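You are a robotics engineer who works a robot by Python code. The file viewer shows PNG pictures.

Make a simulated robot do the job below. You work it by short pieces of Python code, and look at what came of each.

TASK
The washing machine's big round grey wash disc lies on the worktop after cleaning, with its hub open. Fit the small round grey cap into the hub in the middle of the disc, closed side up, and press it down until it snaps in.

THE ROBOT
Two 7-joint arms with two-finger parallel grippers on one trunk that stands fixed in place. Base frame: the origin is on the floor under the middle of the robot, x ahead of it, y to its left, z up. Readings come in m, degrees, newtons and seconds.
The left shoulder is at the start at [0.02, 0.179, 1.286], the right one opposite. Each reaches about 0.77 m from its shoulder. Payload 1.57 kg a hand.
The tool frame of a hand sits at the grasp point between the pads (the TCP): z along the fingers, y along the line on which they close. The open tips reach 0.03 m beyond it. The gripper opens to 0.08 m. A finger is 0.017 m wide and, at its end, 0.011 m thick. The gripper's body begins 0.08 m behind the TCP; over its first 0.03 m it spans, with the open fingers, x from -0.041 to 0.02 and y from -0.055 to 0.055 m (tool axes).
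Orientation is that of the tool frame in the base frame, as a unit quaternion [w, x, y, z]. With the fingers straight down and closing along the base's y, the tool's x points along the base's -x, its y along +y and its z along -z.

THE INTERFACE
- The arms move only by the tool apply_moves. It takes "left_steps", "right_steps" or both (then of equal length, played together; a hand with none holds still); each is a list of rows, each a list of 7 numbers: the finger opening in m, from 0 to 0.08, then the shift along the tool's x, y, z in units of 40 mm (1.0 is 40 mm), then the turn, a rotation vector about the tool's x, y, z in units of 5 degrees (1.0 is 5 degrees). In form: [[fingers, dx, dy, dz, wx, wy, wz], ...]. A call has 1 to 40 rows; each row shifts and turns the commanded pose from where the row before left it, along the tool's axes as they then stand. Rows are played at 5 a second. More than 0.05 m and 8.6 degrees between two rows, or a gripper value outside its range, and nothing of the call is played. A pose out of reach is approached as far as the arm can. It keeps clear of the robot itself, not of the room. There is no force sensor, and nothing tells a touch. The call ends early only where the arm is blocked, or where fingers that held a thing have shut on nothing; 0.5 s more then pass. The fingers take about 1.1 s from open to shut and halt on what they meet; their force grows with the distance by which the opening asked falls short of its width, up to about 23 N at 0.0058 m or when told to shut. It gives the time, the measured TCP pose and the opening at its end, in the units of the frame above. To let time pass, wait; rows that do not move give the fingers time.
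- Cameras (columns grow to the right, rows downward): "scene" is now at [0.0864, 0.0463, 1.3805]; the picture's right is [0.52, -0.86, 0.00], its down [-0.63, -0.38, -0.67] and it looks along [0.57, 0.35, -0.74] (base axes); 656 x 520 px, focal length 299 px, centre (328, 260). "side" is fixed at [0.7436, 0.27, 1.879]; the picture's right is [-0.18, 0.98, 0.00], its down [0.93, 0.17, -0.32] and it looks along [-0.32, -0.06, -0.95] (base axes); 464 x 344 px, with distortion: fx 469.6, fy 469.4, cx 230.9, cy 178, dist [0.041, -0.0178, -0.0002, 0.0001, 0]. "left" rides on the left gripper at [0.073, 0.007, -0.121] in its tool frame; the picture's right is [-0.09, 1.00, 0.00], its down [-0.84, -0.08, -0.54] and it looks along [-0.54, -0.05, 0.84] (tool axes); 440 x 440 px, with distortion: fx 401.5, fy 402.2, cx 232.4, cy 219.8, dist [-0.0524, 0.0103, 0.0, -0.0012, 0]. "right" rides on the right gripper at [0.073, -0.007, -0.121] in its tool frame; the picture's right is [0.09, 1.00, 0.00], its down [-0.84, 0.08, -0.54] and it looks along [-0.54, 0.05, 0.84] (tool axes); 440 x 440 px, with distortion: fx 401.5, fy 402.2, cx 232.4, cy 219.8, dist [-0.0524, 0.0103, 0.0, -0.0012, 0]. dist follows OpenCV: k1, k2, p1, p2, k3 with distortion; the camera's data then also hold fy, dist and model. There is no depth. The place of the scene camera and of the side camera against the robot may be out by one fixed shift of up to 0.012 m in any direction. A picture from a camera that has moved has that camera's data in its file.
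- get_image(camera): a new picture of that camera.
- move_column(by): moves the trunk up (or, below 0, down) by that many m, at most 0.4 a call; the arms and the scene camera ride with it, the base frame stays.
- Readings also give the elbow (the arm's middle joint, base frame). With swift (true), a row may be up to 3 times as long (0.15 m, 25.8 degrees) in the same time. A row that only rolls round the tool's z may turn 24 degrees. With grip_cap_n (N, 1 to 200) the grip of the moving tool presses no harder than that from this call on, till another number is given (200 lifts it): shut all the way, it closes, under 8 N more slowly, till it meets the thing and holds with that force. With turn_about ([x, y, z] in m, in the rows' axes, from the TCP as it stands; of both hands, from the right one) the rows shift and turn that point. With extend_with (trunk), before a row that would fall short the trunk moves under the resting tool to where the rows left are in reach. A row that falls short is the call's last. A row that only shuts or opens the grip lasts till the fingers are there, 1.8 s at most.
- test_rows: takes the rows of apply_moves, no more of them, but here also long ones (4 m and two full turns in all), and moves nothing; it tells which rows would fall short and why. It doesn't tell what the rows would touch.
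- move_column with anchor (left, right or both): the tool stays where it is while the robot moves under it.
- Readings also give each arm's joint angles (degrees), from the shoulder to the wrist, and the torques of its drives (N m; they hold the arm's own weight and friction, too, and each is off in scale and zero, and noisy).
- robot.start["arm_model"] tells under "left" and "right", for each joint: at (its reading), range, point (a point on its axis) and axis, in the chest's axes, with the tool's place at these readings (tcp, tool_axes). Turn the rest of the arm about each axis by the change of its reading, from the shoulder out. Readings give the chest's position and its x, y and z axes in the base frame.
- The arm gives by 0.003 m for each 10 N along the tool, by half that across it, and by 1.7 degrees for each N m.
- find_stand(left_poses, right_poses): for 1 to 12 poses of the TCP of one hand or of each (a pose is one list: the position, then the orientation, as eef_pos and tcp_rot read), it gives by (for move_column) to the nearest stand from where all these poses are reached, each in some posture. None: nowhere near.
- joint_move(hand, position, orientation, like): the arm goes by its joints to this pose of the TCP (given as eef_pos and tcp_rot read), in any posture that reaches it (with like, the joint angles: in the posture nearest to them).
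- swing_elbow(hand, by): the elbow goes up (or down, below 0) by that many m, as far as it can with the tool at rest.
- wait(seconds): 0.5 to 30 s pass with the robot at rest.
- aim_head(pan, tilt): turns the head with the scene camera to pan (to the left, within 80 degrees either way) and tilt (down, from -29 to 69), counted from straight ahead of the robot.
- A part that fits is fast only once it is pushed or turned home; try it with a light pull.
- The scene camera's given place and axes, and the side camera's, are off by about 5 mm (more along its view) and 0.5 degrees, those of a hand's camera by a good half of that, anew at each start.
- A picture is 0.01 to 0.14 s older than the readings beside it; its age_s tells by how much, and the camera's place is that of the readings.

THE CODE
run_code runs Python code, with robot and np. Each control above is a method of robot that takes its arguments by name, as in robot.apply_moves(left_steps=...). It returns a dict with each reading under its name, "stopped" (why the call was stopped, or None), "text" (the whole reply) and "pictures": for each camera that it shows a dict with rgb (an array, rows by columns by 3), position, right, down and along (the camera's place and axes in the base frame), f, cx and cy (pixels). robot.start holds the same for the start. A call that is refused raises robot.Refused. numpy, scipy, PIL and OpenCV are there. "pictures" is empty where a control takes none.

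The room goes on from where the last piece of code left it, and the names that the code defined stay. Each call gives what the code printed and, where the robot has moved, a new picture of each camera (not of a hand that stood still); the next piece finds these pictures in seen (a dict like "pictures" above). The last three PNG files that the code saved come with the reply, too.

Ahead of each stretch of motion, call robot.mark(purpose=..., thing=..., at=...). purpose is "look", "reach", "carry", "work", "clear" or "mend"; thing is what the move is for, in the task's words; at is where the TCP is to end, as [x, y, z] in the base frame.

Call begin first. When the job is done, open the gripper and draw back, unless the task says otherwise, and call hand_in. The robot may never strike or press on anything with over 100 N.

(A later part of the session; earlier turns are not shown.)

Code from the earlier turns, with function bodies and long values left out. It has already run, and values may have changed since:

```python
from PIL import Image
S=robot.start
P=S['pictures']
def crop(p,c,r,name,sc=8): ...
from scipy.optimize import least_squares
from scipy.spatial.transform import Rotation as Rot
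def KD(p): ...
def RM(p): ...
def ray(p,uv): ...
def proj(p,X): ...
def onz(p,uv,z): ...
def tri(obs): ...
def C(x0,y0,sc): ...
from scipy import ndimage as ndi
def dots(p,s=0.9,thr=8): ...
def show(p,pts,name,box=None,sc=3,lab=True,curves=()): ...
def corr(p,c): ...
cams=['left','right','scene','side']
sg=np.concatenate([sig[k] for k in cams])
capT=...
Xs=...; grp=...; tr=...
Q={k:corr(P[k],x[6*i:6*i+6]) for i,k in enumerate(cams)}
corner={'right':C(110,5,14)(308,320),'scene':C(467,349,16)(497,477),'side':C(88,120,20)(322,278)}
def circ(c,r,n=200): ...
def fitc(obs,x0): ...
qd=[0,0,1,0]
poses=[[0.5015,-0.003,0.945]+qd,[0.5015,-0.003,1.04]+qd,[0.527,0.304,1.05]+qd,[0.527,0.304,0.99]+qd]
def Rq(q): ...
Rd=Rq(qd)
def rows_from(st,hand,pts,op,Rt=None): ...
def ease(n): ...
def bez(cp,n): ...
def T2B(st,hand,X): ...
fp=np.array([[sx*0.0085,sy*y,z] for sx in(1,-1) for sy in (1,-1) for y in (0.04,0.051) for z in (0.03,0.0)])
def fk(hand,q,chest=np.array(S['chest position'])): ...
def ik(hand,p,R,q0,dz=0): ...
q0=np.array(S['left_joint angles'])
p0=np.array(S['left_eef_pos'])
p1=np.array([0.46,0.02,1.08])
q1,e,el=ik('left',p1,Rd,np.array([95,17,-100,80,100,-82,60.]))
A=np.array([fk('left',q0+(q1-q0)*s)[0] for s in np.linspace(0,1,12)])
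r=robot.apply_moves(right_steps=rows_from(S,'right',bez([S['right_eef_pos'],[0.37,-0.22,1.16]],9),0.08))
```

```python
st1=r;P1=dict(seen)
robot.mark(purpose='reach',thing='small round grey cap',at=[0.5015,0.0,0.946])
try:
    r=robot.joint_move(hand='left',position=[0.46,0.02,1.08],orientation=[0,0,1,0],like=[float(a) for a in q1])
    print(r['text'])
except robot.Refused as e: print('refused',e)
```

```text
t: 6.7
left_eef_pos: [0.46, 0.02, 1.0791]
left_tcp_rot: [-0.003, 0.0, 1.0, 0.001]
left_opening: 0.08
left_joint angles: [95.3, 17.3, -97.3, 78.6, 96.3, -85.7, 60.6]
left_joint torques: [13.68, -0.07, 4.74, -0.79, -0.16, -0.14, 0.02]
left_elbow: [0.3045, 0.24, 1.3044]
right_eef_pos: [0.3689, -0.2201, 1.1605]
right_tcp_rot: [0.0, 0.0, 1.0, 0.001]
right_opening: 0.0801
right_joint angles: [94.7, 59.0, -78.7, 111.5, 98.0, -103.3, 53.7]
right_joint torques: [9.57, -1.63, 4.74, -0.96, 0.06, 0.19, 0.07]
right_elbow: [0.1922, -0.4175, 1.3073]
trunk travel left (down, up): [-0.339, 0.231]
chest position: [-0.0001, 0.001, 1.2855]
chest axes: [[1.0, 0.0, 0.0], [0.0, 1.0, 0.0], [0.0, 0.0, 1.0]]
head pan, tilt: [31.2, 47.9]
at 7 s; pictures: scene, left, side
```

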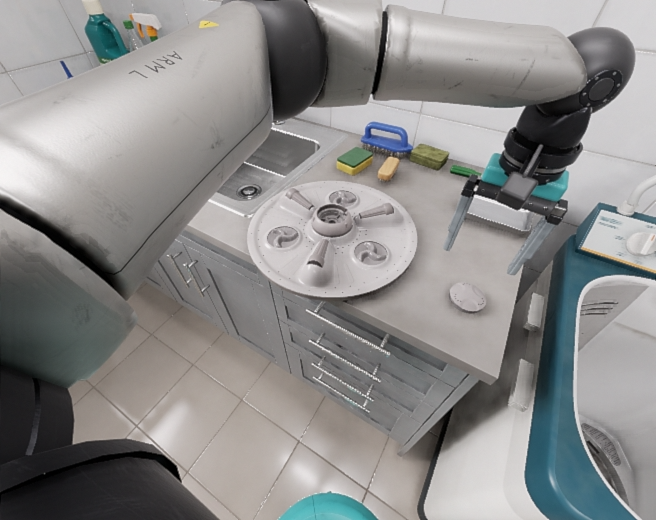

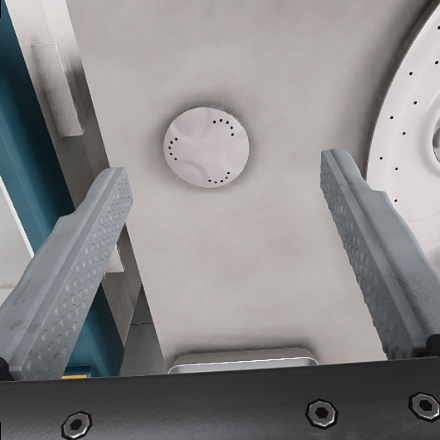

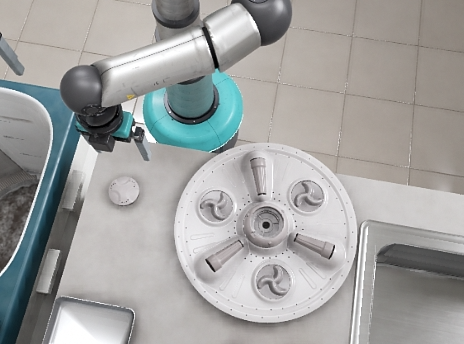

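```python
st2=r;P2=dict(seen)
print({a:b for a,b in P2['left'].items() if a!='rgb'},P2['scene']['position'])
def tile(items,name):
    ims=[]
    for p,x0,y0,w,sc in items:
        ims.append(np.array(Image.fromarray(p['rgb']).crop((x0,y0,x0+w,y0+w)).resize((w*sc,w*sc),Image.BICUBIC)))
    if len(ims)==4: I=np.vstack([np.hstack(ims[:2]),np.hstack(ims[2:])])
    else: I=np.hstack(ims)
    Image.fromarray(I).save(name)
tile([(P2['left'],95,160,50,10),(P2['left'],305,143,50,10),(P1['right'],100,140,50,10),(P1['right'],310,158,50,10)],'a.png')
tile([(P2['scene'],437,232,25,20),(P2['scene'],501,256,25,20),(P['scene'],450,222,25,20),(P['scene'],535,252,25,20)],'b.png')
tile([(P2['side'],132,143,25,20),(P['side'],247,76,25,20),(P['side'],304,84,25,20),(P['side'],126,95,25,20)],'c.png')
print(proj(P['right'],T2B(S,'right',fp[[0,4,8,12]])))
print(proj(P['left'],T2B(S,'left',fp[[0,4,8,12]])))
print(proj(P2['left'],T2B(st2,'left',fp[[0,4,8,12]])))
for st,p in((S,P),(st2,P2)):
    Rt=Rq(st['left_tcp_rot']);print(Rt.inv().apply(p['left']['position']-np.array(st['left_eef_pos'])),Rt.inv().apply(RM(p['left'])).ravel())
for st,p in((S,P),(st1,P1)):
    Rt=Rq(st['right_tcp_rot']);print(Rt.inv().apply(p['right']['position']-np.array(st['right_eef_pos'])),Rt.inv().apply(RM(p['right'])).ravel())
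```

```text
{'position': array([0.3863, 0.0271, 1.2012]), 'right': array([0.0933, 0.9956, 0.0014]), 'down': array([ 0.8392, -0.0794,  0.5381]), 'along': array([ 0.5358, -0.049 , -0.8429]), 'f': 401.5, 'cx': 232.4, 'cy': 219.8, 'fy': 402.2, 'dist': array([-0.0524,  0.0103,  0.    , -0.0012,  0.    ]), 'model': 'radial', 'age_s': 0.02} [0.0865 0.0463 1.3802]
[[331.9121 160.7911]
 [136.4953 143.5799]
 [323.2084 196.6043]
 [137.8415 181.132 ]]
[[330.6493 146.2509]
 [137.048  162.8141]
 [329.1618 183.2472]
 [145.4793 198.2196]]
[[328.0882 145.8302]
 [133.2276 162.7056]
 [326.7875 183.111 ]
 [141.9729 198.3075]]
[ 0.075   0.0057 -0.1227] [-0.0916  0.9958 -0.0018 -0.8364 -0.0779 -0.5424 -0.5404 -0.0482  0.8401]
[ 0.0744  0.0073 -0.1216] [-0.0933  0.9956  0.     -0.836  -0.0783 -0.5433 -0.5408 -0.0507  0.8396]
[ 0.0732 -0.0069 -0.1218] [ 0.0925  0.9957  0.0026 -0.8371  0.0792 -0.5412 -0.5392  0.048   0.8409]
[ 0.073  -0.0068 -0.1214] [ 0.0889  0.996   0.0004 -0.8374  0.075  -0.5415 -0.5395  0.0477  0.8407]
at 7 s; pictures: a.png, b.png, c.png
```

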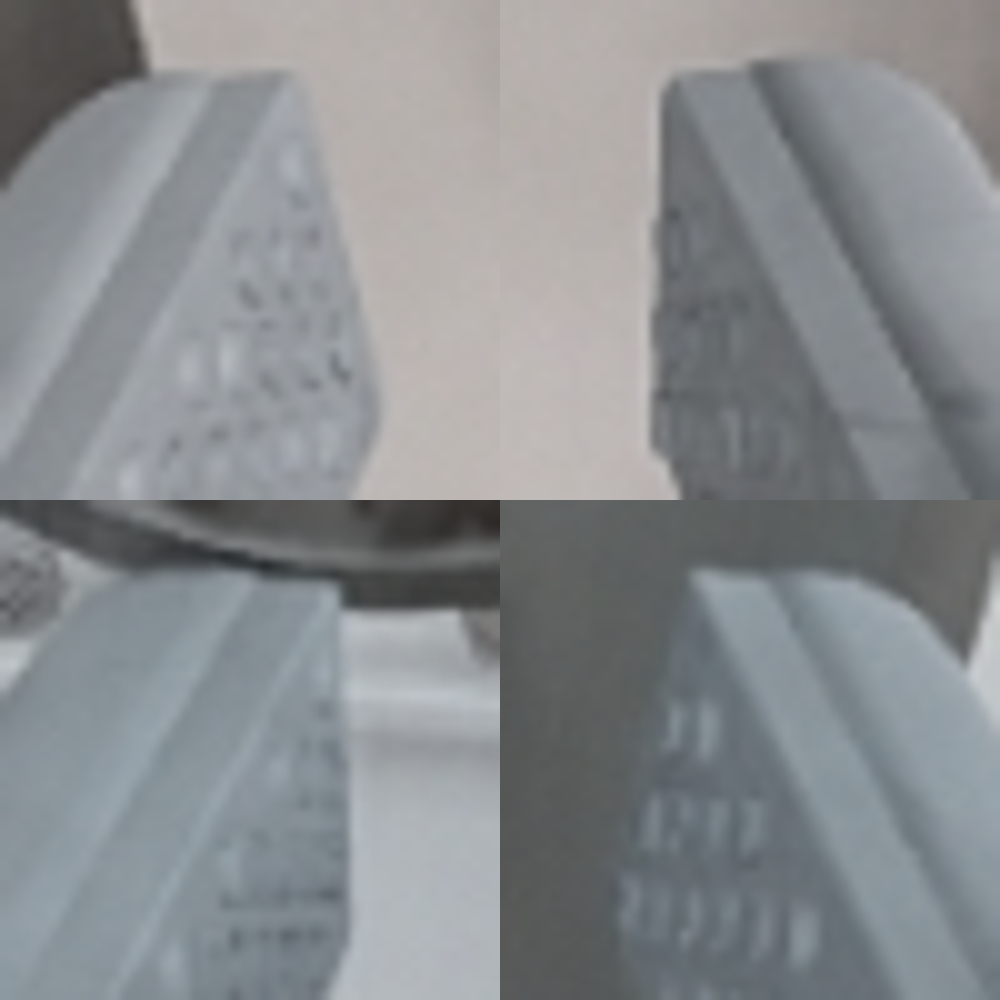

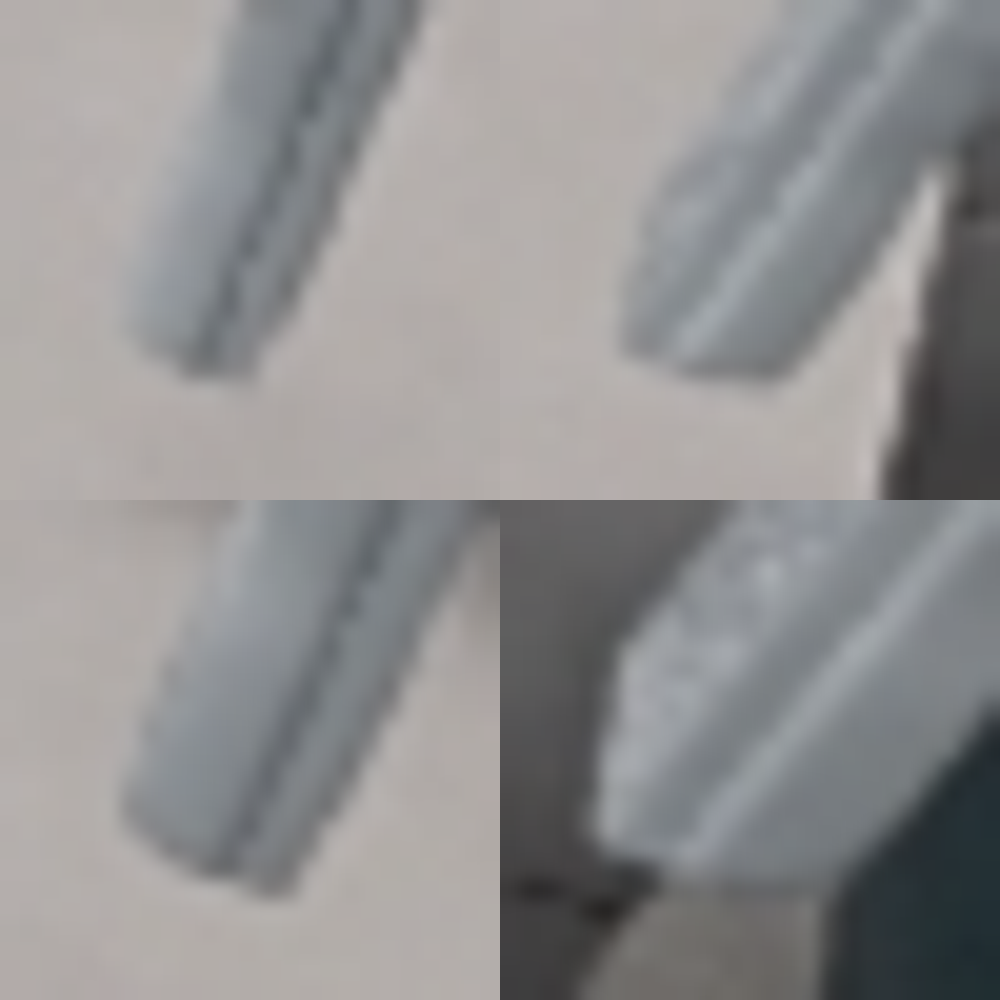

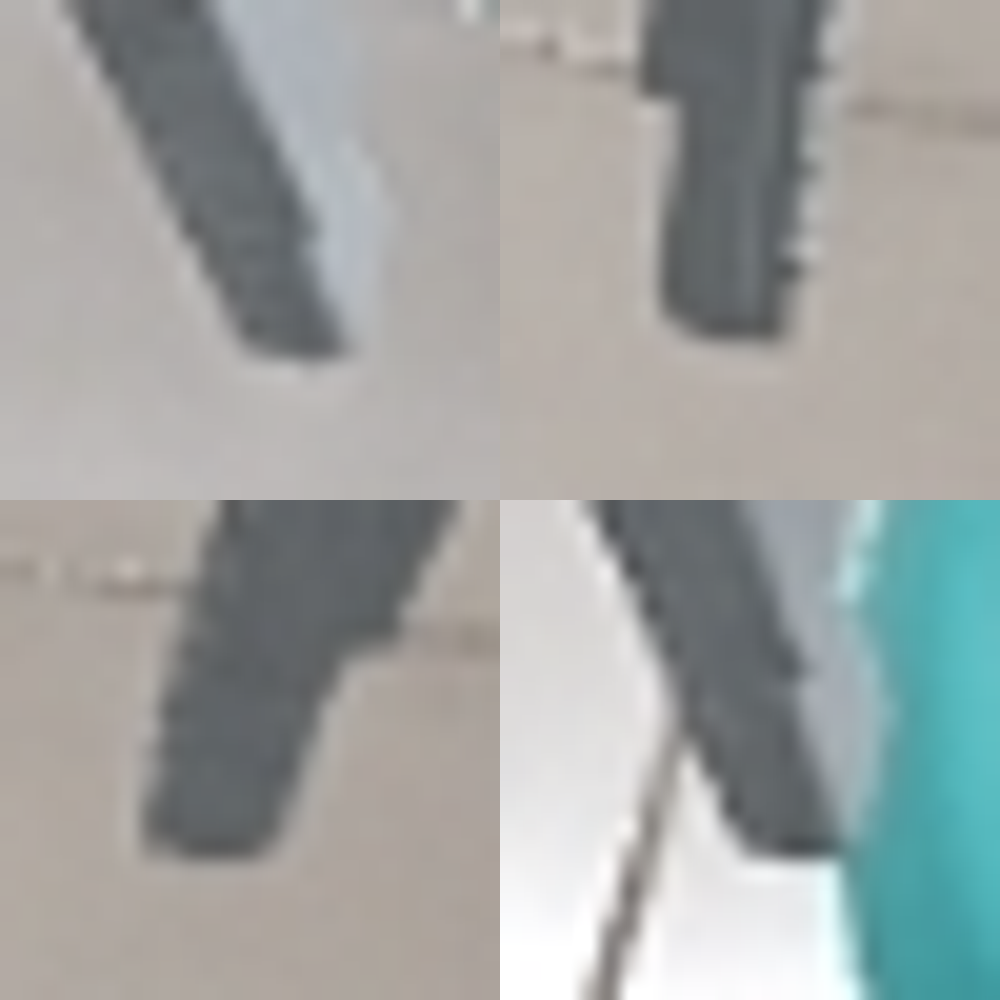

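```python
def ortho(R):
    U,_,V=np.linalg.svd(np.array(R));return U@V
MNT={'left':(np.array([0.0732,0.0068,-0.1214]),ortho([[-0.0915,0.9958,0],[-0.8368,-0.0769,-0.542],[-0.5398,-0.0496,0.8403]])),
     'right':(np.array([0.0732,-0.0068,-0.1214]),ortho([[0.0915,0.9958,0],[-0.8368,0.0769,-0.542],[-0.5398,0.0496,0.8403]]))}
HP={}   # hand poses: name -> (hand, p, R, opening)
VW={}   # views: name -> (cam, pic, posename or None)
def addpose(name,hand,st,pic):
    m,Rm=MNT[hand]
    Rc=ortho(RM(pic)).T@Rm; pc=pic['position']-Rc@m
    Rr=Rq(st[hand+'_tcp_rot']).as_matrix();pr=np.array(st[hand+'_eef_pos'])
    pf,Rf,_=fk(hand,st[hand+'_joint angles'],np.array(st['chest position']))
    print(name,'read',pr,'cam',pc,'fk',pf)
    HP[name]=(hand,(pc+pr)/2,ortho(Rc+Rr),st[hand+'_opening']);VW[name]=(hand,pic,name)
addpose('L0','left',S,P['left']);addpose('R0','right',S,P['right']);addpose('R1','right',st1,P1['right']);addpose('L2','left',st2,P2['left'])
VW['scene']=('scene',P['scene'],None);VW['side']=('side',P['side'],None)
def TC(x0,y0,sc,ox=0,oy=0): return lambda X,Y:np.array((x0+(X-ox)/sc-0.5,y0+(Y-oy)/sc-0.5))
# finger corner obs: (view,pose,sx,sy,uv,sigma)
a=TC(95,160,10);b=TC(305,143,10,500);c=TC(100,140,10,0,500);d=TC(310,158,10,500,500)
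FO=[('L2','L2',1,-1,a(293,69),.4),('L2','L2',-1,-1,a(383,415),.8),('L2','L2',1,1,b(667,74),.4),('L2','L2',-1,1,b(655,440),.8),
    ('R1','R1',1,-1,c(338,586),.4),('R1','R1',-1,-1,c(350,940),.8),('R1','R1',1,1,d(693,569),.4),('R1','R1',-1,1,d(615,925),.8)]
a=TC(437,232,20);b=TC(501,256,20,500);c=TC(450,222,20,0,500);d=TC(535,252,20,500,500)
FO+=[('scene','L2',1,1,a(250,388),.4),('scene','L2',1,-1,b(615,352),.4),('scene','R0',1,1,c(290,905),.4),('scene','R0',1,-1,d(590,848),.4),('scene','R0',-1,-1,d(620,650),.6)]
a=TC(200,20,6)
FO+=[('scene','L0',1,1,a(270,735),.6),('scene','L0',-1,1,a(322,703),.7),('scene','L0',1,-1,a(582,833),.6)]
a=TC(132,143,20);b=TC(247,76,20,500);c=TC(304,84,20,0,500);d=TC(126,95,20,500,500)
FO+=[('side','L2',-1,1,a(250,352),.6),('side','L0',-1,-1,b(782,347),.5),('side','L0',-1,1,c(138,852),.5),('side','R0',-1,1,d(750,852),.6)]
def pj(pic,pos,R,X):
    c=(X-pos)@R.T;x=c[:,0]/c[:,2];y=c[:,1]/c[:,2];k1,k2,p1,p2,k3=pic.get('dist',np.zeros(5));r2=x*x+y*y;g=1+k1*r2+k2*r2*r2
    return np.c_[pic['f']*(x*g+2*p1*x*y+p2*(r2+2*x*x))+pic['cx'],pic.get('fy',pic['f'])*(y*g+p1*(r2+2*y*y)+2*p2*x*y)+pic['cy']]
ren={'left':'L0','right':'R0','scene':'scene','side':'side'}
TR=[{ren[k]:np.array(v) for k,v in t.items()} for t,g in zip(tr,grp) if g<3];GR=[g for g in grp if g<3];X0=[X for X,g in zip(Xs,grp) if g<3]
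TR.append({ren[k]:np.array(v) for k,v in capT[4].items()});GR.append(4);X0.append(Xs[-1])
TR.append({ren[k]:np.array(v) for k,v in corner.items()});GR.append(5);X0.append(np.array([0.3782,-0.0824,0.9082]))
def capdots(pic,c,rad,s,n=15):
    D=dots(pic,s,4);D=D[np.hypot(D[:,0]-c[0],D[:,1]-c[1])<rad];D=D[np.argsort(-D[:,2])[:n]]
    X=np.array([onz(pic,q[:2],0.924) for q in D]);m=X.mean(0)
    return D[np.argsort(np.arctan2(X[:,1]-m[1],X[:,0]-m[0])),:2]
cR=capdots(P['right'],(214,171),30,0.9);cL=capdots(P2['left'],(206,148),39,1.1)
for u,v in zip(cR,cL):
    TR.append({'R0':u,'L2':v});GR.append(3);X0.append(onz(Q['right'],u,0.924))
    for t in capT[:4]:
        if np.linalg.norm(np.array(t['right'])-u)<1.5:
            for k in t:
                if k!='right': TR[-1][ren[k]]=np.array(t[k])
from scipy.sparse import lil_matrix
SOL={'cam':{k:np.zeros(6) for k in cams},'hp':{},'fg':np.zeros(3)}
def unpack(x):
    cam={k:x[6*i:6*i+6] for i,k in enumerate(cams)};fg=x[24:27]
    hp={k:x[27+6*i:33+6*i] for i,k in enumerate(HP)};return cam,fg,hp,x[27+6*len(HP):].reshape(-1,3)
def hpose(name,hp):
    h,p,R,op=HP[name];d=hp.get(name,np.zeros(6));return p+d[:3],Rot.from_rotvec(d[3:]).as_matrix()@R
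def vpose(v,cam,hp):
    k,pic,pn=VW[v]
    if pn is None: pos=np.array(pic['position']);R=ortho(RM(pic))
    else:
        p,Rt=hpose(pn,hp);m,Rm=MNT[k];pos=p+Rt@m;R=Rm@Rt.T
    return pos+R.T@cam[k][:3],Rot.from_rotvec(cam[k][3:]).as_matrix()@R
def V(v):
    pos,R=vpose(v,SOL['cam'],SOL['hp']);q=dict(VW[v][1]);q['position']=pos;q['right'],q['down'],q['along']=R;return q
def BA():
    global X0
    G=np.array(GR)
    ob={v:(np.array([i for i,t in enumerate(TR) if v in t],int),np.array([t[v] for t in TR if v in t])) for v in VW}
    psg=np.r_[sg,[.0005,.0005,.0005],np.tile([.0006]*3+[np.radians(.12)]*3,len(HP))]
    def f(x):
        cam,fg,hp,X=unpack(x);r=[];vp={v:vpose(v,cam,hp) for v in VW}
        for v,(i,uv) in ob.items():
            if len(i):
                e=((pj(VW[v][1],*vp[v],X[i])-uv)/0.25).ravel();r.append(e/(1+(e/3)**2)**.25)
        for v,pn,sx,sy,uv,s in FO:
            p,R=hpose(pn,hp);Xf=p+R@np.array([sx*(.0083+fg[0]),sy*(HP[pn][3]/2+.0004+fg[1]),.03+fg[2]])
            r.append((pj(VW[v][1],*vp[v],Xf[None])[0]-uv)/s)
        for g in (0,1): r.append((X[G==g,2]-X[G==g,2].mean())/0.0007)
        r.append(x[:len(psg)]/psg);return np.concatenate(r)
    x=np.r_[np.concatenate([SOL['cam'][k] for k in cams]),SOL['fg'],np.concatenate([SOL['hp'].get(k,np.zeros(6)) for k in HP]),np.ravel(X0)]
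    for it in range(8):
        r0_=f(x);J=np.empty((len(r0_),len(x)))
        for j in range(len(x)):
            y=x.copy();y[j]+=1e-6;J[:,j]=(f(y)-r0_)/1e-6
        dx=-np.linalg.solve(J.T@J+np.eye(len(x))*1e-1,J.T@r0_);al=min([1,.7,.5,.25,.1],key=lambda a:(f(x+a*dx)**2).sum());x=x+al*dx
        if np.abs(dx).max()<3e-5:break
    cam,fg,hp,X=unpack(x);SOL.update(cam=cam,fg=fg,hp=hp);X0=list(X)
    rr=f(x);n=sum(2*len(i) for i,_ in ob.values())
    sd=np.sqrt(np.diag(np.linalg.inv(J.T@J+np.eye(len(x))*1e-1)))
    print('it',it,'rms',rr[:n].std()*.25,'finger res',np.round(rr[n:n+2*len(FO)],1))
    for k in cams: print(k,np.round(cam[k]*[1000,1000,1000,57.3,57.3,57.3],2))
    for k in hp: print(k,np.round(hp[k]*[1000,1000,1000,57.3,57.3,57.3],2))
    print('fg',fg*1000,'cap dots',X[G==3].mean(0),'sd',unpack(sd)[3][G==3].mean(0),'hole',X[G==4],'corner',X[G==5])
    o=X[G==0];ff=least_squares(lambda c:np.hypot(o[:,0]-c[0],o[:,1]-c[1])-c[2],[.5,.3,.17]);print('disc',ff.x,o[:,2].mean())
def match(v,D,tol,groups=(0,1,2,3)):
    q=V(v);n=0
    for t,X,g in zip(TR,X0,GR):
        if g in groups and v not in t and (X-q['position'])@q['along']>0:
            u=proj(q,X)[0];d=np.linalg.norm(D[:,:2]-u,axis=1);j=d.argmin()
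            if d[j]<tol: t[v]=D[j,:2];n+=1
    print(v,'matched',n)
BA()
match('L2',dots(P2['left'],1.1,8),4,(0,1));match('L0',dots(P['left'],.9,8),1.2,(3,));match('R1',dots(P1['right'],.9,8),2,(3,))
BA()
```

```text
L0 read [0.3619 0.2985 1.2225] cam [0.3602 0.2976 1.2239] fk [0.3606 0.299  1.2236]
R0 read [0.3998 0.0076 1.1569] cam [0.3997 0.0073 1.1572] fk [0.4004 0.0083 1.1572]
R1 read [ 0.3687 -0.2205  1.1603] cam [ 0.3688 -0.2208  1.1603] fk [ 0.3692 -0.2204  1.1603]
L2 read [0.46   0.02   1.0791] cam [0.4589 0.0204 1.0795] fk [0.46   0.0203 1.0799]
it 6 rms 0.12489689013021024 finger res [ 0.4  0.2  0.1  0.3 -0.3 -0.2  0.  -0.3  0.  -0.4  0.4  0.8  0.   0.4
 -0.5 -1.2 -0.4  1.1 -0.1 -0.3 -0.6 -0.2  0.7 -0.4  0.7  0.  -0.5 -0.8
 -0.5 -0.6  0.1  0.3 -0.2 -0.2  0.2  0.4  0.4 -0.  -0.3 -0.3]
left [ 3.12 -1.99 -1.99 -0.02 -0.19  0.  ]
right [ 0.75 -0.58 -3.68 -0.14 -0.04 -0.03]
scene [-7.14 -4.39  8.93  0.18 -0.22 -0.16]
side [ 4.22 -0.02  3.21  0.52 -0.06  0.13]
L0 [-0.54 -0.15 -0.27  0.05  0.01 -0.02]
R0 [ 0.03  0.64 -0.19  0.05  0.01 -0.01]
R1 [ 0. -0.  0. -0. -0. -0.]
L2 [ 0.51 -0.56  0.48 -0.05 -0.02 -0.04]
fg [0.092  0.3933 0.0773] cap dots [0.5    0.0003 0.9232] sd [0.0013 0.0006 0.0025] hole [[0.525  0.3079 0.9435]] corner [[ 0.376  -0.0794  0.9074]]
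disc [0.5253 0.3081 0.1785] 0.92725221885678
L2 matched 3
L0 matched 5
R1 matched 10
it 3 rms 0.12947323391284155 finger res [ 0.2  0.2  0.   0.3 -0.3 -0.2  0.  -0.4  0.1 -0.4  0.4  0.8  0.   0.4
 -0.5 -1.2 -0.6  1.1 -0.3 -0.5 -0.5 -0.1  0.8 -0.3  0.7  0.1 -0.4 -0.8
 -0.4 -0.6  0.1  0.3 -0.2 -0.   0.2  0.4  0.4 -0.1 -0.4 -0.2]
left [ 3.27 -1.88 -1.9  -0.06 -0.14  0.  ]
right [ 0.58 -0.57 -3.65 -0.15 -0.09 -0.04]
scene [-7.13 -4.27  8.75  0.16 -0.22 -0.17]
side [ 4.25 -0.05  3.29  0.52 -0.06  0.12]
L0 [-0.57 -0.17 -0.17  0.08 -0.02 -0.01]
R0 [-0.01  0.52 -0.22  0.03  0.01 -0.05]
R1 [-0.06  0.09  0.04  0.02  0.    0.05]
L2 [ 0.65 -0.5   0.37 -0.08  0.02 -0.05]
fg [0.0851 0.3853 0.0738] cap dots [0.4998 0.0002 0.9235] sd [0.0007 0.0006 0.0012] hole [[0.5249 0.3078 0.9437]] corner [[ 0.3759 -0.0794  0.9075]]
disc [0.5253 0.308  0.1784] 0.9273133546991814
at 7 s; pictures: none, as the robot has not moved
```

```python
Lr=rows_from(st2,'left',bez([st2['left_eef_pos'],[0.4998,0.0002,1.03],[0.4998,0.0002,0.968]],7),0.08)
t=robot.test_rows(left_steps=Lr)['text'];print(t)
if 'every row' in t:
    robot.mark(purpose='reach',thing='small round grey cap',at=[0.4998,0.0002,0.9455])
    r=robot.apply_moves(left_steps=Lr);print(r['text'])
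```

```text
every row is in reach
t: 8.5
left_eef_pos: [0.5015, 0.0001, 0.9698]
left_tcp_rot: [0.002, 0.0, 1.0, -0.001]
left_opening: 0.08
left_joint angles: [83.1, 5.8, -101.9, 54.9, 91.4, -75.6, 49.8]
left_joint torques: [14.29, -0.38, 3.56, 0.04, -0.24, -0.01, 0.08]
left_elbow: [0.3087, 0.1798, 1.2434]
right_eef_pos: [0.3698, -0.2203, 1.1614]
right_tcp_rot: [0.001, 0.0, 1.0, 0.001]
right_opening: 0.0801
right_joint angles: [95.6, 59.1, -79.8, 111.5, 98.3, -102.8, 53.6]
right_joint torques: [8.66, -0.97, 5.2, -0.58, 0.09, 0.17, -0.01]
right_elbow: [0.1925, -0.416, 1.3092]
left joints allow a turn about the tool's z of: [220.0, -120.0]
trunk travel left (down, up): [-0.339, 0.231]
chest position: [-0.0002, 0.001, 1.2857]
chest axes: [[1.0, 0.0, 0.0001], [0.0, 1.0, 0.0], [-0.0001, 0.0, 1.0]]
head pan, tilt: [31.2, 47.9]
at 8 s; pictures: scene, left, side
```

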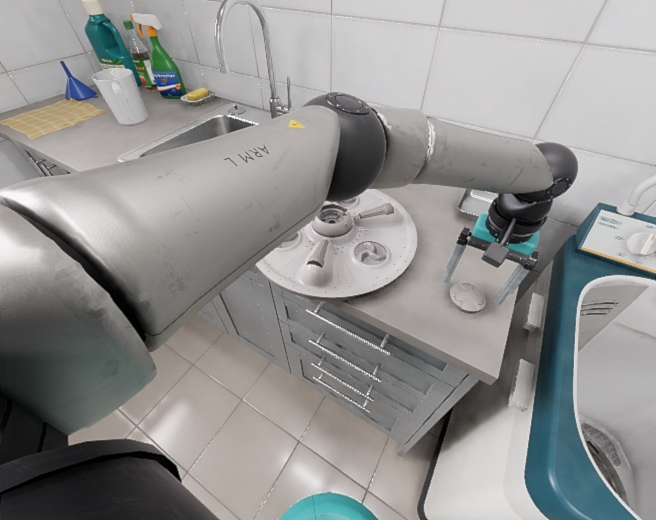

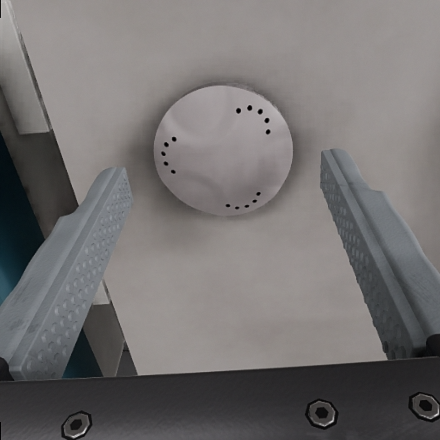

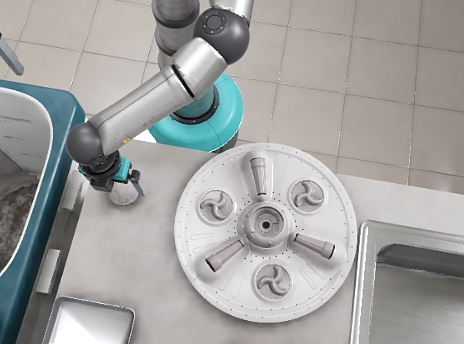

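```python
st3=r;P3=dict(seen)
addpose('L3','left',st3,P3['left'])
c3=capdots(P3['left'],(223,151),64,1.6)
for i,u in zip([i for i,g in enumerate(GR) if g==3],c3): TR[i]['L3']=u
BA()
g=robot.get_image(camera='right');PR3=g['pictures']['right']
def edgepts(pic,c,z,r,w=0.003,n=120,sign=-1,s=0.7):
    g=ndi.gaussian_filter(pic['rgb'].astype(float).mean(2),s);out=[]
    for a in np.linspace(0,2*np.pi,n,endpoint=False):
        rr=np.linspace(r-w,r+w,61);X=np.c_[c[0]+rr*np.cos(a),c[1]+rr*np.sin(a),np.full(61,z)];uv=proj(pic,X)
        v=ndi.map_coordinates(g,[uv[:,1],uv[:,0]],order=3);d=np.gradient(v)*sign;j=d.argmax()
        out.append((a,rr[j],d[j]/np.linalg.norm(uv[1]-uv[0]),*uv[j]))
    return np.array(out)
cd=np.array(X0)[np.array(GR)==3];print(cd)
ob=[]
for v in ('L2','L3','R0','scene'):
    E=edgepts(V(v),cd.mean(0),0.920,0.032);E=E[E[:,2]>4];ob+=[(V(v),e[3:]) for e in E];print(v,len(E),E[:,1].mean(),E[:,1].std())
cc,e=fitc(ob,[.5,0,.92,.032]);print(cc,e.std())
p,R=hpose('L3',SOL['hp']);print('in tool',R.T@(cc[:3]-p),p)
show(V('L3'),[],'a.png',(135,65,315,245),6)
tile([(P3['scene'],435,255,80,12)],'b.png');tile([(PR3,370,175,70,12)],'c.png')
```

```text
L3 read [0.5015 0.0001 0.9698] cam [0.4995 0.0012 0.9688] fk [0.5008 0.0017 0.9693]
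it 1 rms 0.12674163383943324 finger res [ 0.2  0.2  0.   0.3 -0.3 -0.2  0.  -0.4  0.1 -0.4  0.4  0.8  0.   0.4
 -0.5 -1.2 -0.6  1.1 -0.3 -0.5 -0.5 -0.1  0.8 -0.3  0.7  0.1 -0.4 -0.8
 -0.4 -0.6  0.1  0.3 -0.2 -0.   0.2  0.4  0.5 -0.1 -0.4 -0.2]
left [ 3.28 -1.9  -1.88 -0.05 -0.14 -0.  ]
right [ 0.59 -0.58 -3.65 -0.14 -0.09 -0.03]
scene [-7.13 -4.29  8.78  0.16 -0.23 -0.16]
side [ 4.25 -0.05  3.39  0.51 -0.06  0.12]
L0 [-0.56 -0.21 -0.15  0.08 -0.02 -0.01]
R0 [ 0.    0.51 -0.18  0.03  0.02 -0.05]
R1 [-0.04  0.11  0.05  0.02  0.    0.05]
L2 [ 0.64 -0.51  0.44 -0.08  0.03 -0.04]
L3 [-0.04  0.04 -0.14  0.01 -0.   -0.02]
fg [0.085  0.3814 0.0716] cap dots [0.4998 0.0002 0.9236] sd [0.0006 0.0004 0.0011] hole [[0.5249 0.3077 0.9437]] corner [[ 0.3759 -0.0794  0.9076]]
disc [0.5253 0.3079 0.1784] 0.9274008434162135
[[ 0.4879 -0.0203  0.9238]
 [ 0.4903 -0.0243  0.9233]
 [ 0.4946 -0.0265  0.9229]
 [ 0.4994 -0.0261  0.9234]
 [ 0.5032 -0.0233  0.9245]
 [ 0.5235 -0.0001  0.9243]
 [ 0.5258  0.0042  0.9234]
 [ 0.5254  0.009   0.9232]
 [ 0.5229  0.013   0.9233]
 [ 0.5185  0.015   0.9242]
 [ 0.488   0.021   0.9245]
 [ 0.4833  0.0207  0.9234]
 [ 0.4793  0.0181  0.9228]
 [ 0.4774  0.0137  0.9227]
 [ 0.4778  0.0089  0.924 ]]
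L2 120 0.03199916666666667 0.00028881823388114187
L3 119 0.03200420168067227 0.0002885474948841141
R0 120 0.03206416666666667 0.00032934172560157365
scene 94 0.03209042553191489 0.001070600264013403
[0.5005 0.0002 0.9181 0.0322] 0.41067434986075535
in tool [ 0.0002 -0.0004  0.0511] [0.5004 0.0007 0.9692]
at 8 s; pictures: a.png, b.png, c.png
```

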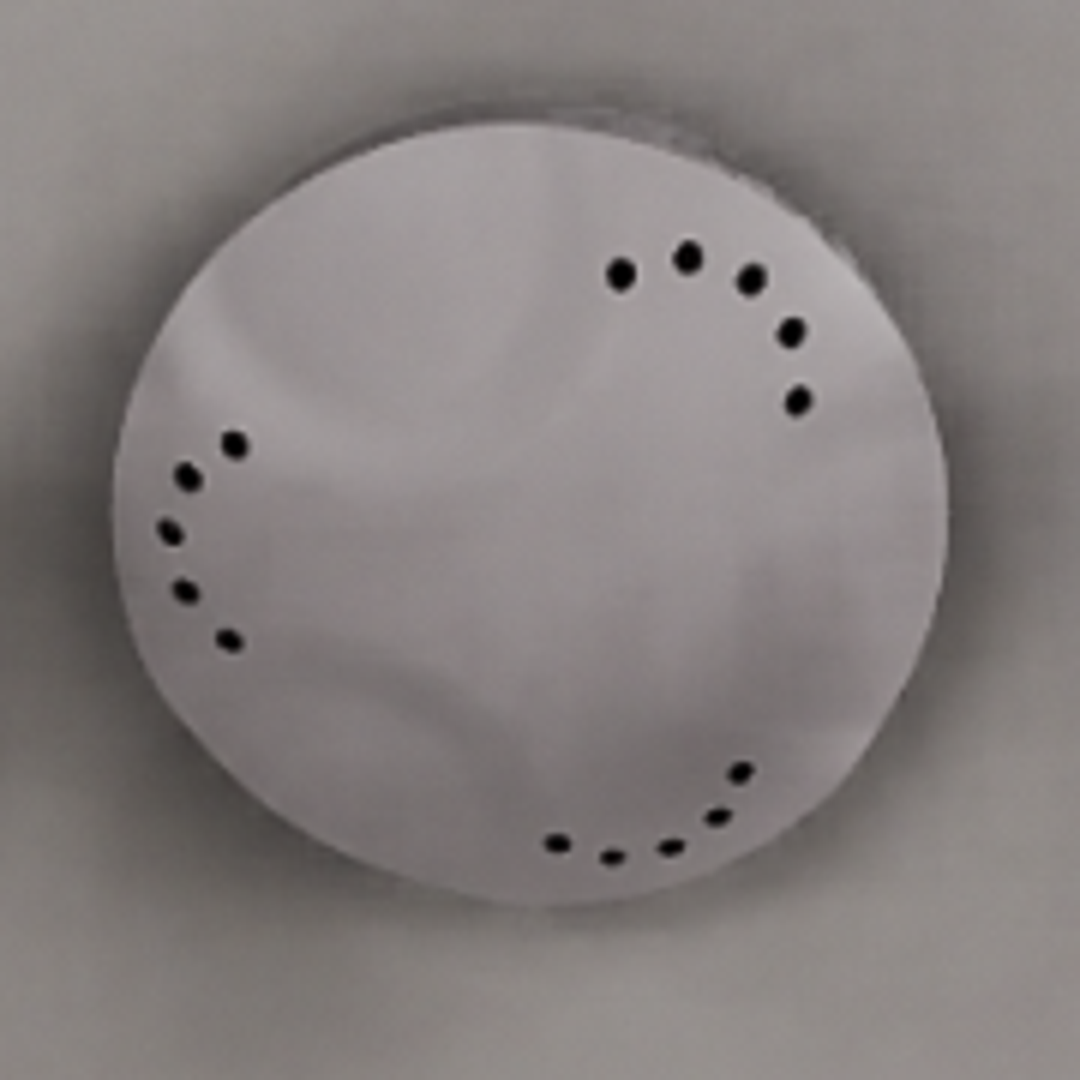

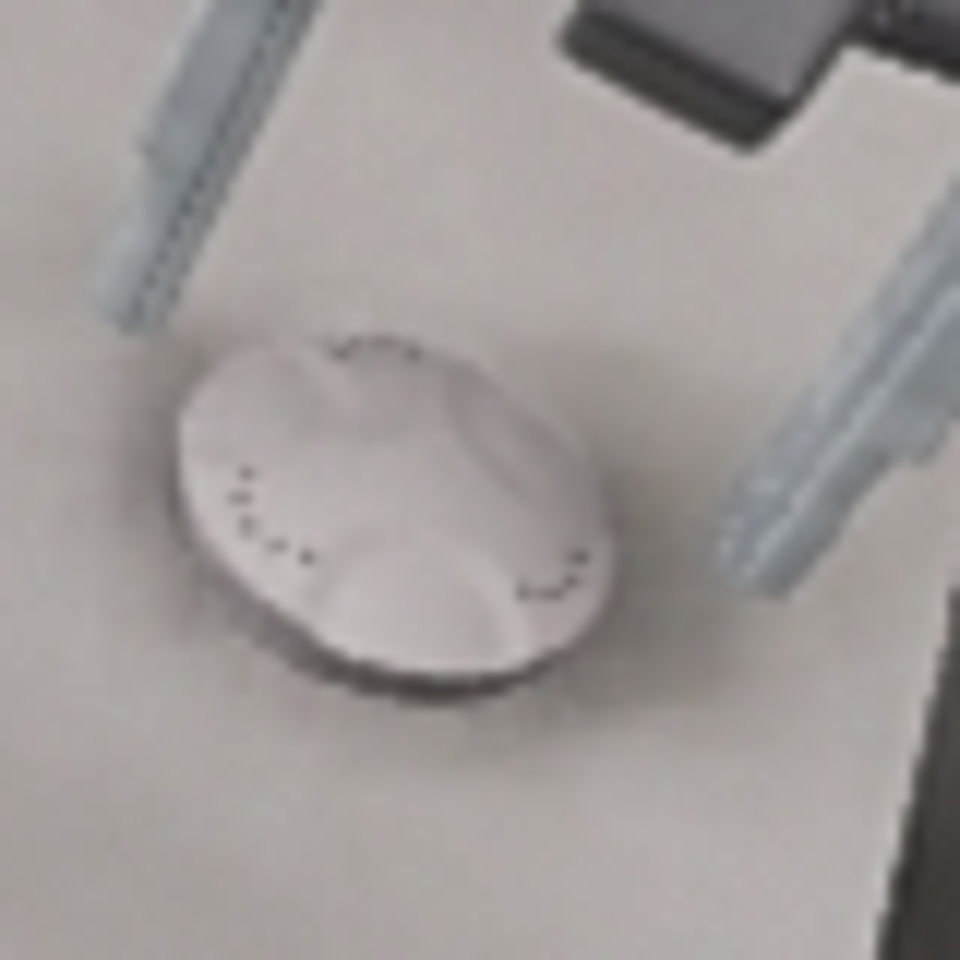

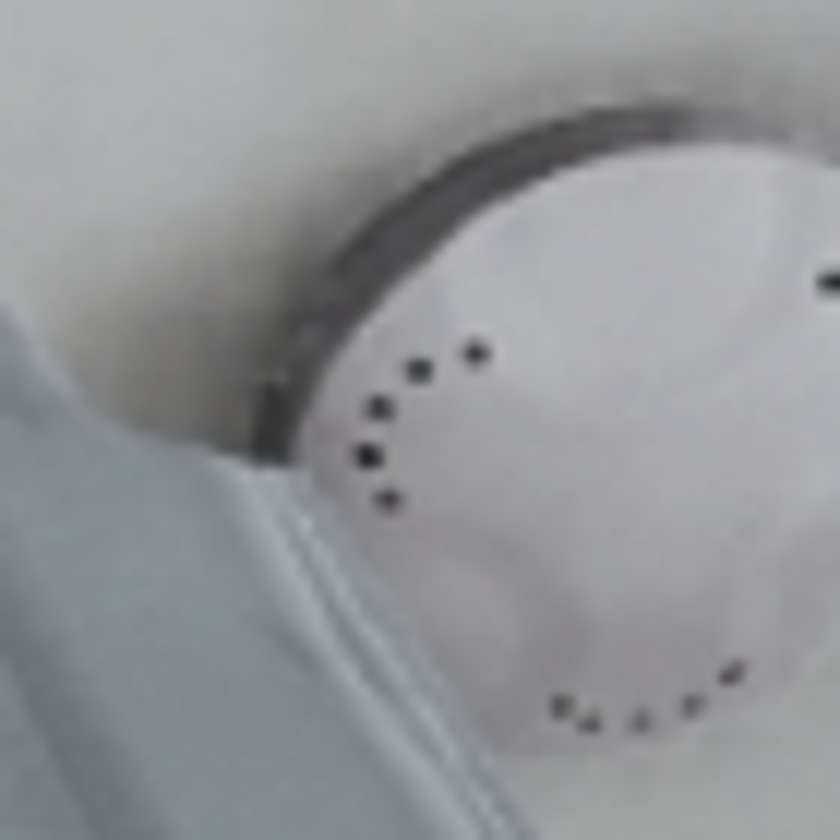

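```python
def rel(st,pts,op,Rt=None):
    return rows_from(st,'left',np.array(st['left_eef_pos'])+np.array(pts),op,Rt if Rt is not None else Rq(st['left_tcp_rot']))
robot.mark(purpose='reach',thing='small round grey cap',at=[0.5,0.0003,0.9453])
pts=bez([[0,0,0],[-0.0004,-0.0004,-0.0239]],3)
rows=rel(st3,pts,[0.08,0.076,0.076])+[[0.0,0,0,0,0,0,0]]
r=robot.apply_moves(left_steps=rows,grip_cap_n=16);print(r['text'])
```

```text
t: 10.5
left_eef_pos: [0.5, -0.0009, 0.9447]
left_tcp_rot: [0.002, 0.001, 1.0, -0.001]
left_opening: 0.0633
left_joint angles: [80.1, 4.3, -102.2, 51.7, 90.0, -73.6, 48.4]
left_joint torques: [14.56, -0.8, 3.31, -0.13, -0.16, -0.07, 0.02]
left_elbow: [0.3077, 0.1746, 1.232]
right_eef_pos: [0.3697, -0.2203, 1.1609]
right_tcp_rot: [0.0, -0.001, 1.0, 0.001]
right_opening: 0.0801
right_joint angles: [95.6, 59.0, -79.8, 111.5, 98.3, -102.8, 53.6]
right_joint torques: [9.0, -1.35, 5.65, -0.93, 0.13, 0.08, 0.03]
right_elbow: [0.193, -0.4133, 1.3063]
left joints allow a turn about the tool's z of: [220.0, -120.0]
trunk travel left (down, up): [-0.339, 0.231]
chest position: [-0.0001, 0.0009, 1.2856]
chest axes: [[1.0, 0.0, 0.0], [0.0, 1.0, 0.0], [0.0, 0.0, 1.0]]
head pan, tilt: [31.2, 47.9]
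at 11 s; pictures: scene, left, side
```

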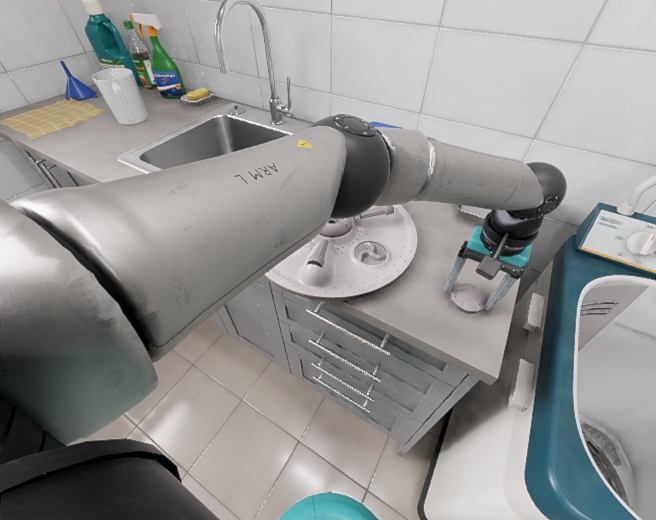

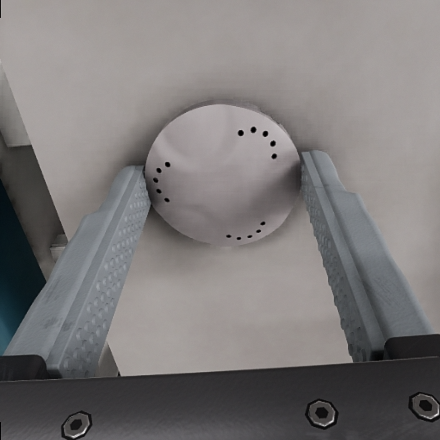

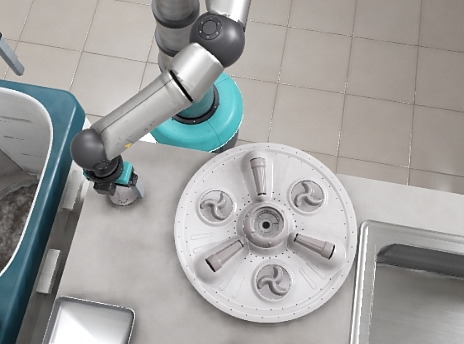

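```python
st4=r;P4=dict(seen)
capM=cd-np.array([0.4998,0.0002,0.920])   # cap frame: origin at rim centre, base axes
def toolcam(pic):
    m,Rm=MNT['left'];c=SOL['cam']['left'];q=dict(pic);q['position']=m+Rm.T@c[:3];q['right'],q['down'],q['along']=Rot.from_rotvec(c[3:]).as_matrix()@Rm;return q
def cap_in_tool(pic,x0,s=1.7,tol=6):
    q=toolcam(pic);D=dots(pic,s,20);x=np.array(x0,float)
    pr=lambda x:pj(q,q['position'],RM(q),(Rot.from_rotvec(x[3:])*Rd.inv()).apply(capM)+x[:3])
    for it in range(3):
        d=np.linalg.norm(pr(x)[:,None]-D[None,:,:2],axis=2);j=d.argmin(1);ok=d.min(1)<tol
        f=least_squares(lambda x:(pr(x)-D[j,:2])[ok].ravel(),x,x_scale=[.001]*3+[.02]*3,loss='soft_l1',f_scale=.3);x=f.x
    print('cap in tool mm',np.round(x[:3]*1000,2),'deg',np.round(np.degrees(x[3:]),2),'n',ok.sum(),'rms',round(f.fun.std(),2));return x
x3=cap_in_tool(P3['left'],[0.0006,-0.0005,0.049,0,0,0],1.6)
x4=cap_in_tool(P4['left'],[0,0,0.025,0,0,0])
pts=bez([st4['left_eef_pos'],[0.5,0.0,1.075],[0.505,0.06,1.065],[0.5253,0.3079,1.09],[0.5253,0.3079,1.025]],16);print(pts)
Lr=rows_from(st4,'left',pts,0.0)
t=robot.test_rows(left_steps=Lr)['text'];print(t)
if 'every row' in t and np.abs(np.degrees(x4[3:5])).max()<3:
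    robot.mark(purpose='carry',thing='small round grey cap',at=[0.5253,0.3079,0.998])
    r=robot.apply_moves(left_steps=Lr);print(r['text'])
```

```text
cap in tool mm [ 0.85 -0.41 49.13] deg [-0.04  0.25 -0.02] n 15 rms 0.05
cap in tool mm [ 0.19  0.02 24.37] deg [ 0.12  0.15 -0.08] n 15 rms 0.1
[[ 0.5    -0.0008  0.9492]
 [ 0.5    -0.0003  0.9618]
 [ 0.5002  0.0019  0.9813]
 [ 0.5008  0.0089  1.0058]
 [ 0.5022  0.026   1.0304]
 [ 0.5045  0.0543  1.0482]
 [ 0.5073  0.0885  1.0588]
 [ 0.5103  0.1251  1.0645]
 [ 0.5133  0.1621  1.0668]
 [ 0.5163  0.198   1.0666]
 [ 0.519   0.2315  1.064 ]
 [ 0.5215  0.2611  1.059 ]
 [ 0.5234  0.2853  1.0512]
 [ 0.5248  0.3015  1.0404]
 [ 0.5253  0.3074  1.0294]
 [ 0.5253  0.3079  1.025 ]]
every row is in reach
t: 14.1
left_eef_pos: [0.5251, 0.3085, 1.0251]
left_tcp_rot: [0.002, 0.001, 1.0, -0.001]
left_opening: 0.0633
left_joint angles: [88.1, 40.8, -97.9, 55.6, 93.9, -81.4, 14.6]
left_joint torques: [13.48, -0.37, 3.72, -0.11, -0.14, 0.0, 0.07]
left_elbow: [0.2592, 0.3479, 1.2725]
right_eef_pos: [0.3698, -0.2203, 1.1609]
right_tcp_rot: [0.0, 0.0, 1.0, 0.001]
right_opening: 0.0801
right_joint angles: [95.7, 59.0, -79.8, 111.5, 98.4, -102.9, 53.6]
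right_joint torques: [9.38, -1.62, 5.36, -1.18, 0.09, 0.07, 0.07]
right_elbow: [0.193, -0.4133, 1.3063]
left joints allow a turn about the tool's z of: [180.0, -160.0]
trunk travel left (down, up): [-0.339, 0.231]
chest position: [-0.0006, -0.0008, 1.2841]
chest axes: [[1.0, 0.0, 0.0], [0.0, 1.0, 0.0], [0.0, 0.0, 1.0]]
head pan, tilt: [31.2, 47.9]
at 14 s; pictures: scene, left, side
```

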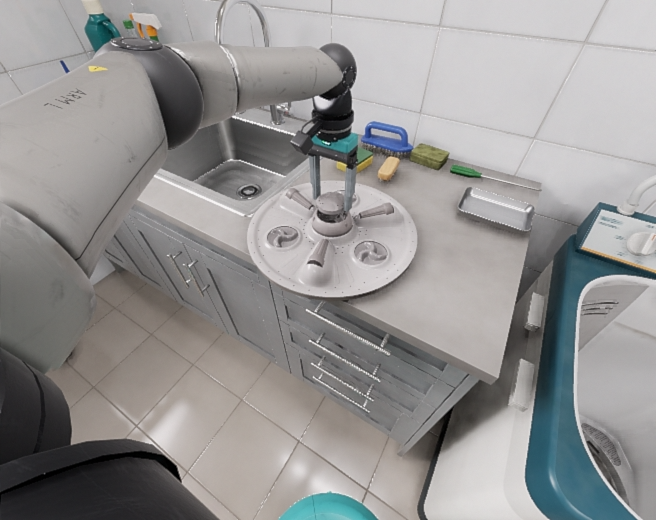

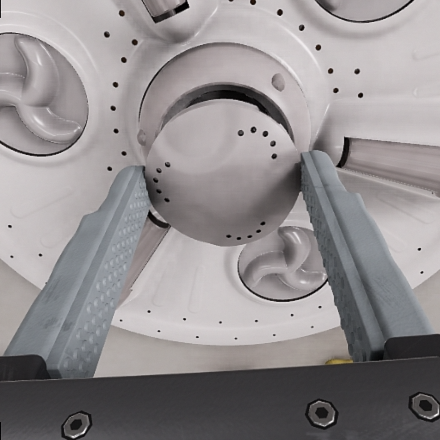

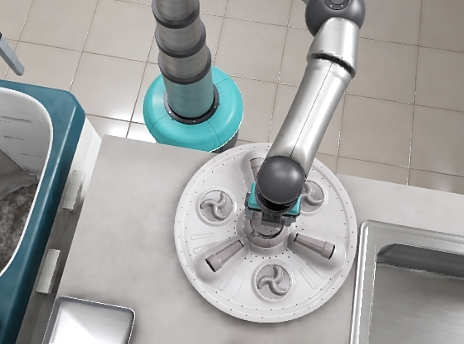

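```python
st5=r;P5=dict(seen)
x5=cap_in_tool(P5['left'],x4)
addpose('L5','left',st5,P5['left'])
match('L5',dots(P5['left'],1.2,10),4,(0,1,2))
BA()
p5,R5=hpose('L5',SOL['hp']);print('tool',p5,np.degrees((Rot.from_matrix(R5)*Rd.inv()).as_rotvec()))
x5=cap_in_tool(P5['left'],x4)
print('cap',p5+R5@x5[:3],'tilt',np.degrees((Rot.from_matrix(R5)*Rot.from_rotvec(x5[3:])*Rd.inv()).as_rotvec()))
hx=[0.5253,0.3079]
cv=lambda v:[proj(V(v),circ(hx+[0.9674],0.0328,90))]
show(V('L5'),[],'a.png',(125,30,325,230),5,curves=cv('L5'))
show(V('L0'),[],'b.png',(205,165,295,255),11,curves=cv('L0'))
show(P5['scene'],[],'c.png',(300,175,365,240),14,curves=cv('scene'))
```

```text
cap in tool mm [ 0.05 -0.01 24.47] deg [ 0.27  0.43 -0.13] n 15 rms 0.18
L5 read [0.5251 0.3085 1.0251] cam [0.5229 0.3083 1.0256] fk [0.5237 0.3077 1.0251]
L5 matched 28
it 7 rms 0.14123521760838373 finger res [ 0.2  0.3  0.   0.4 -0.3 -0.3  0.  -0.4  0.1 -0.4  0.4  0.8  0.1  0.4
 -0.5 -1.2 -0.5  1.1 -0.3 -0.5 -0.5 -0.1  0.7 -0.3  0.7  0.1 -0.4 -0.8
 -0.5 -0.6  0.1  0.2 -0.2 -0.   0.2  0.5  0.4 -0.1 -0.4 -0.2]
left [ 3.26 -1.89 -1.92 -0.06 -0.15 -0.01]
right [ 0.63 -0.56 -3.67 -0.15 -0.08 -0.03]
scene [-7.25 -4.43  8.68  0.17 -0.23 -0.18]
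side [ 4.21 -0.25  2.96  0.54 -0.07  0.1 ]
L0 [-0.45 -0.06 -0.1   0.07 -0.01 -0.01]
R0 [ 0.04  0.53 -0.19  0.03  0.02 -0.05]
R1 [-0.04  0.09  0.05  0.02  0.    0.05]
L2 [ 0.69 -0.52  0.38 -0.09  0.02 -0.05]
L3 [ 0.02  0.02 -0.23  0.01 -0.   -0.02]
L5 [-0.23 -0.1   0.12  0.02 -0.    0.01]
fg [0.085  0.3907 0.0728] cap dots [0.4999 0.0002 0.9234] sd [0.0005 0.0004 0.001 ] hole [[0.5251 0.3079 0.9436]] corner [[ 0.3759 -0.0795  0.9074]]
disc [0.5255 0.3081 0.1785] 0.927226628655363
tool [0.5238 0.3083 1.0255] [-0.012  -0.1959 -0.0859]
cap in tool mm [ 0.07 -0.01 24.43] deg [ 0.26  0.43 -0.13] n 15 rms 0.18
cap [0.5238 0.3083 1.001 ] tilt [-0.2711  0.2356  0.0421]
at 14 s; pictures: a.png, b.png, c.png
```

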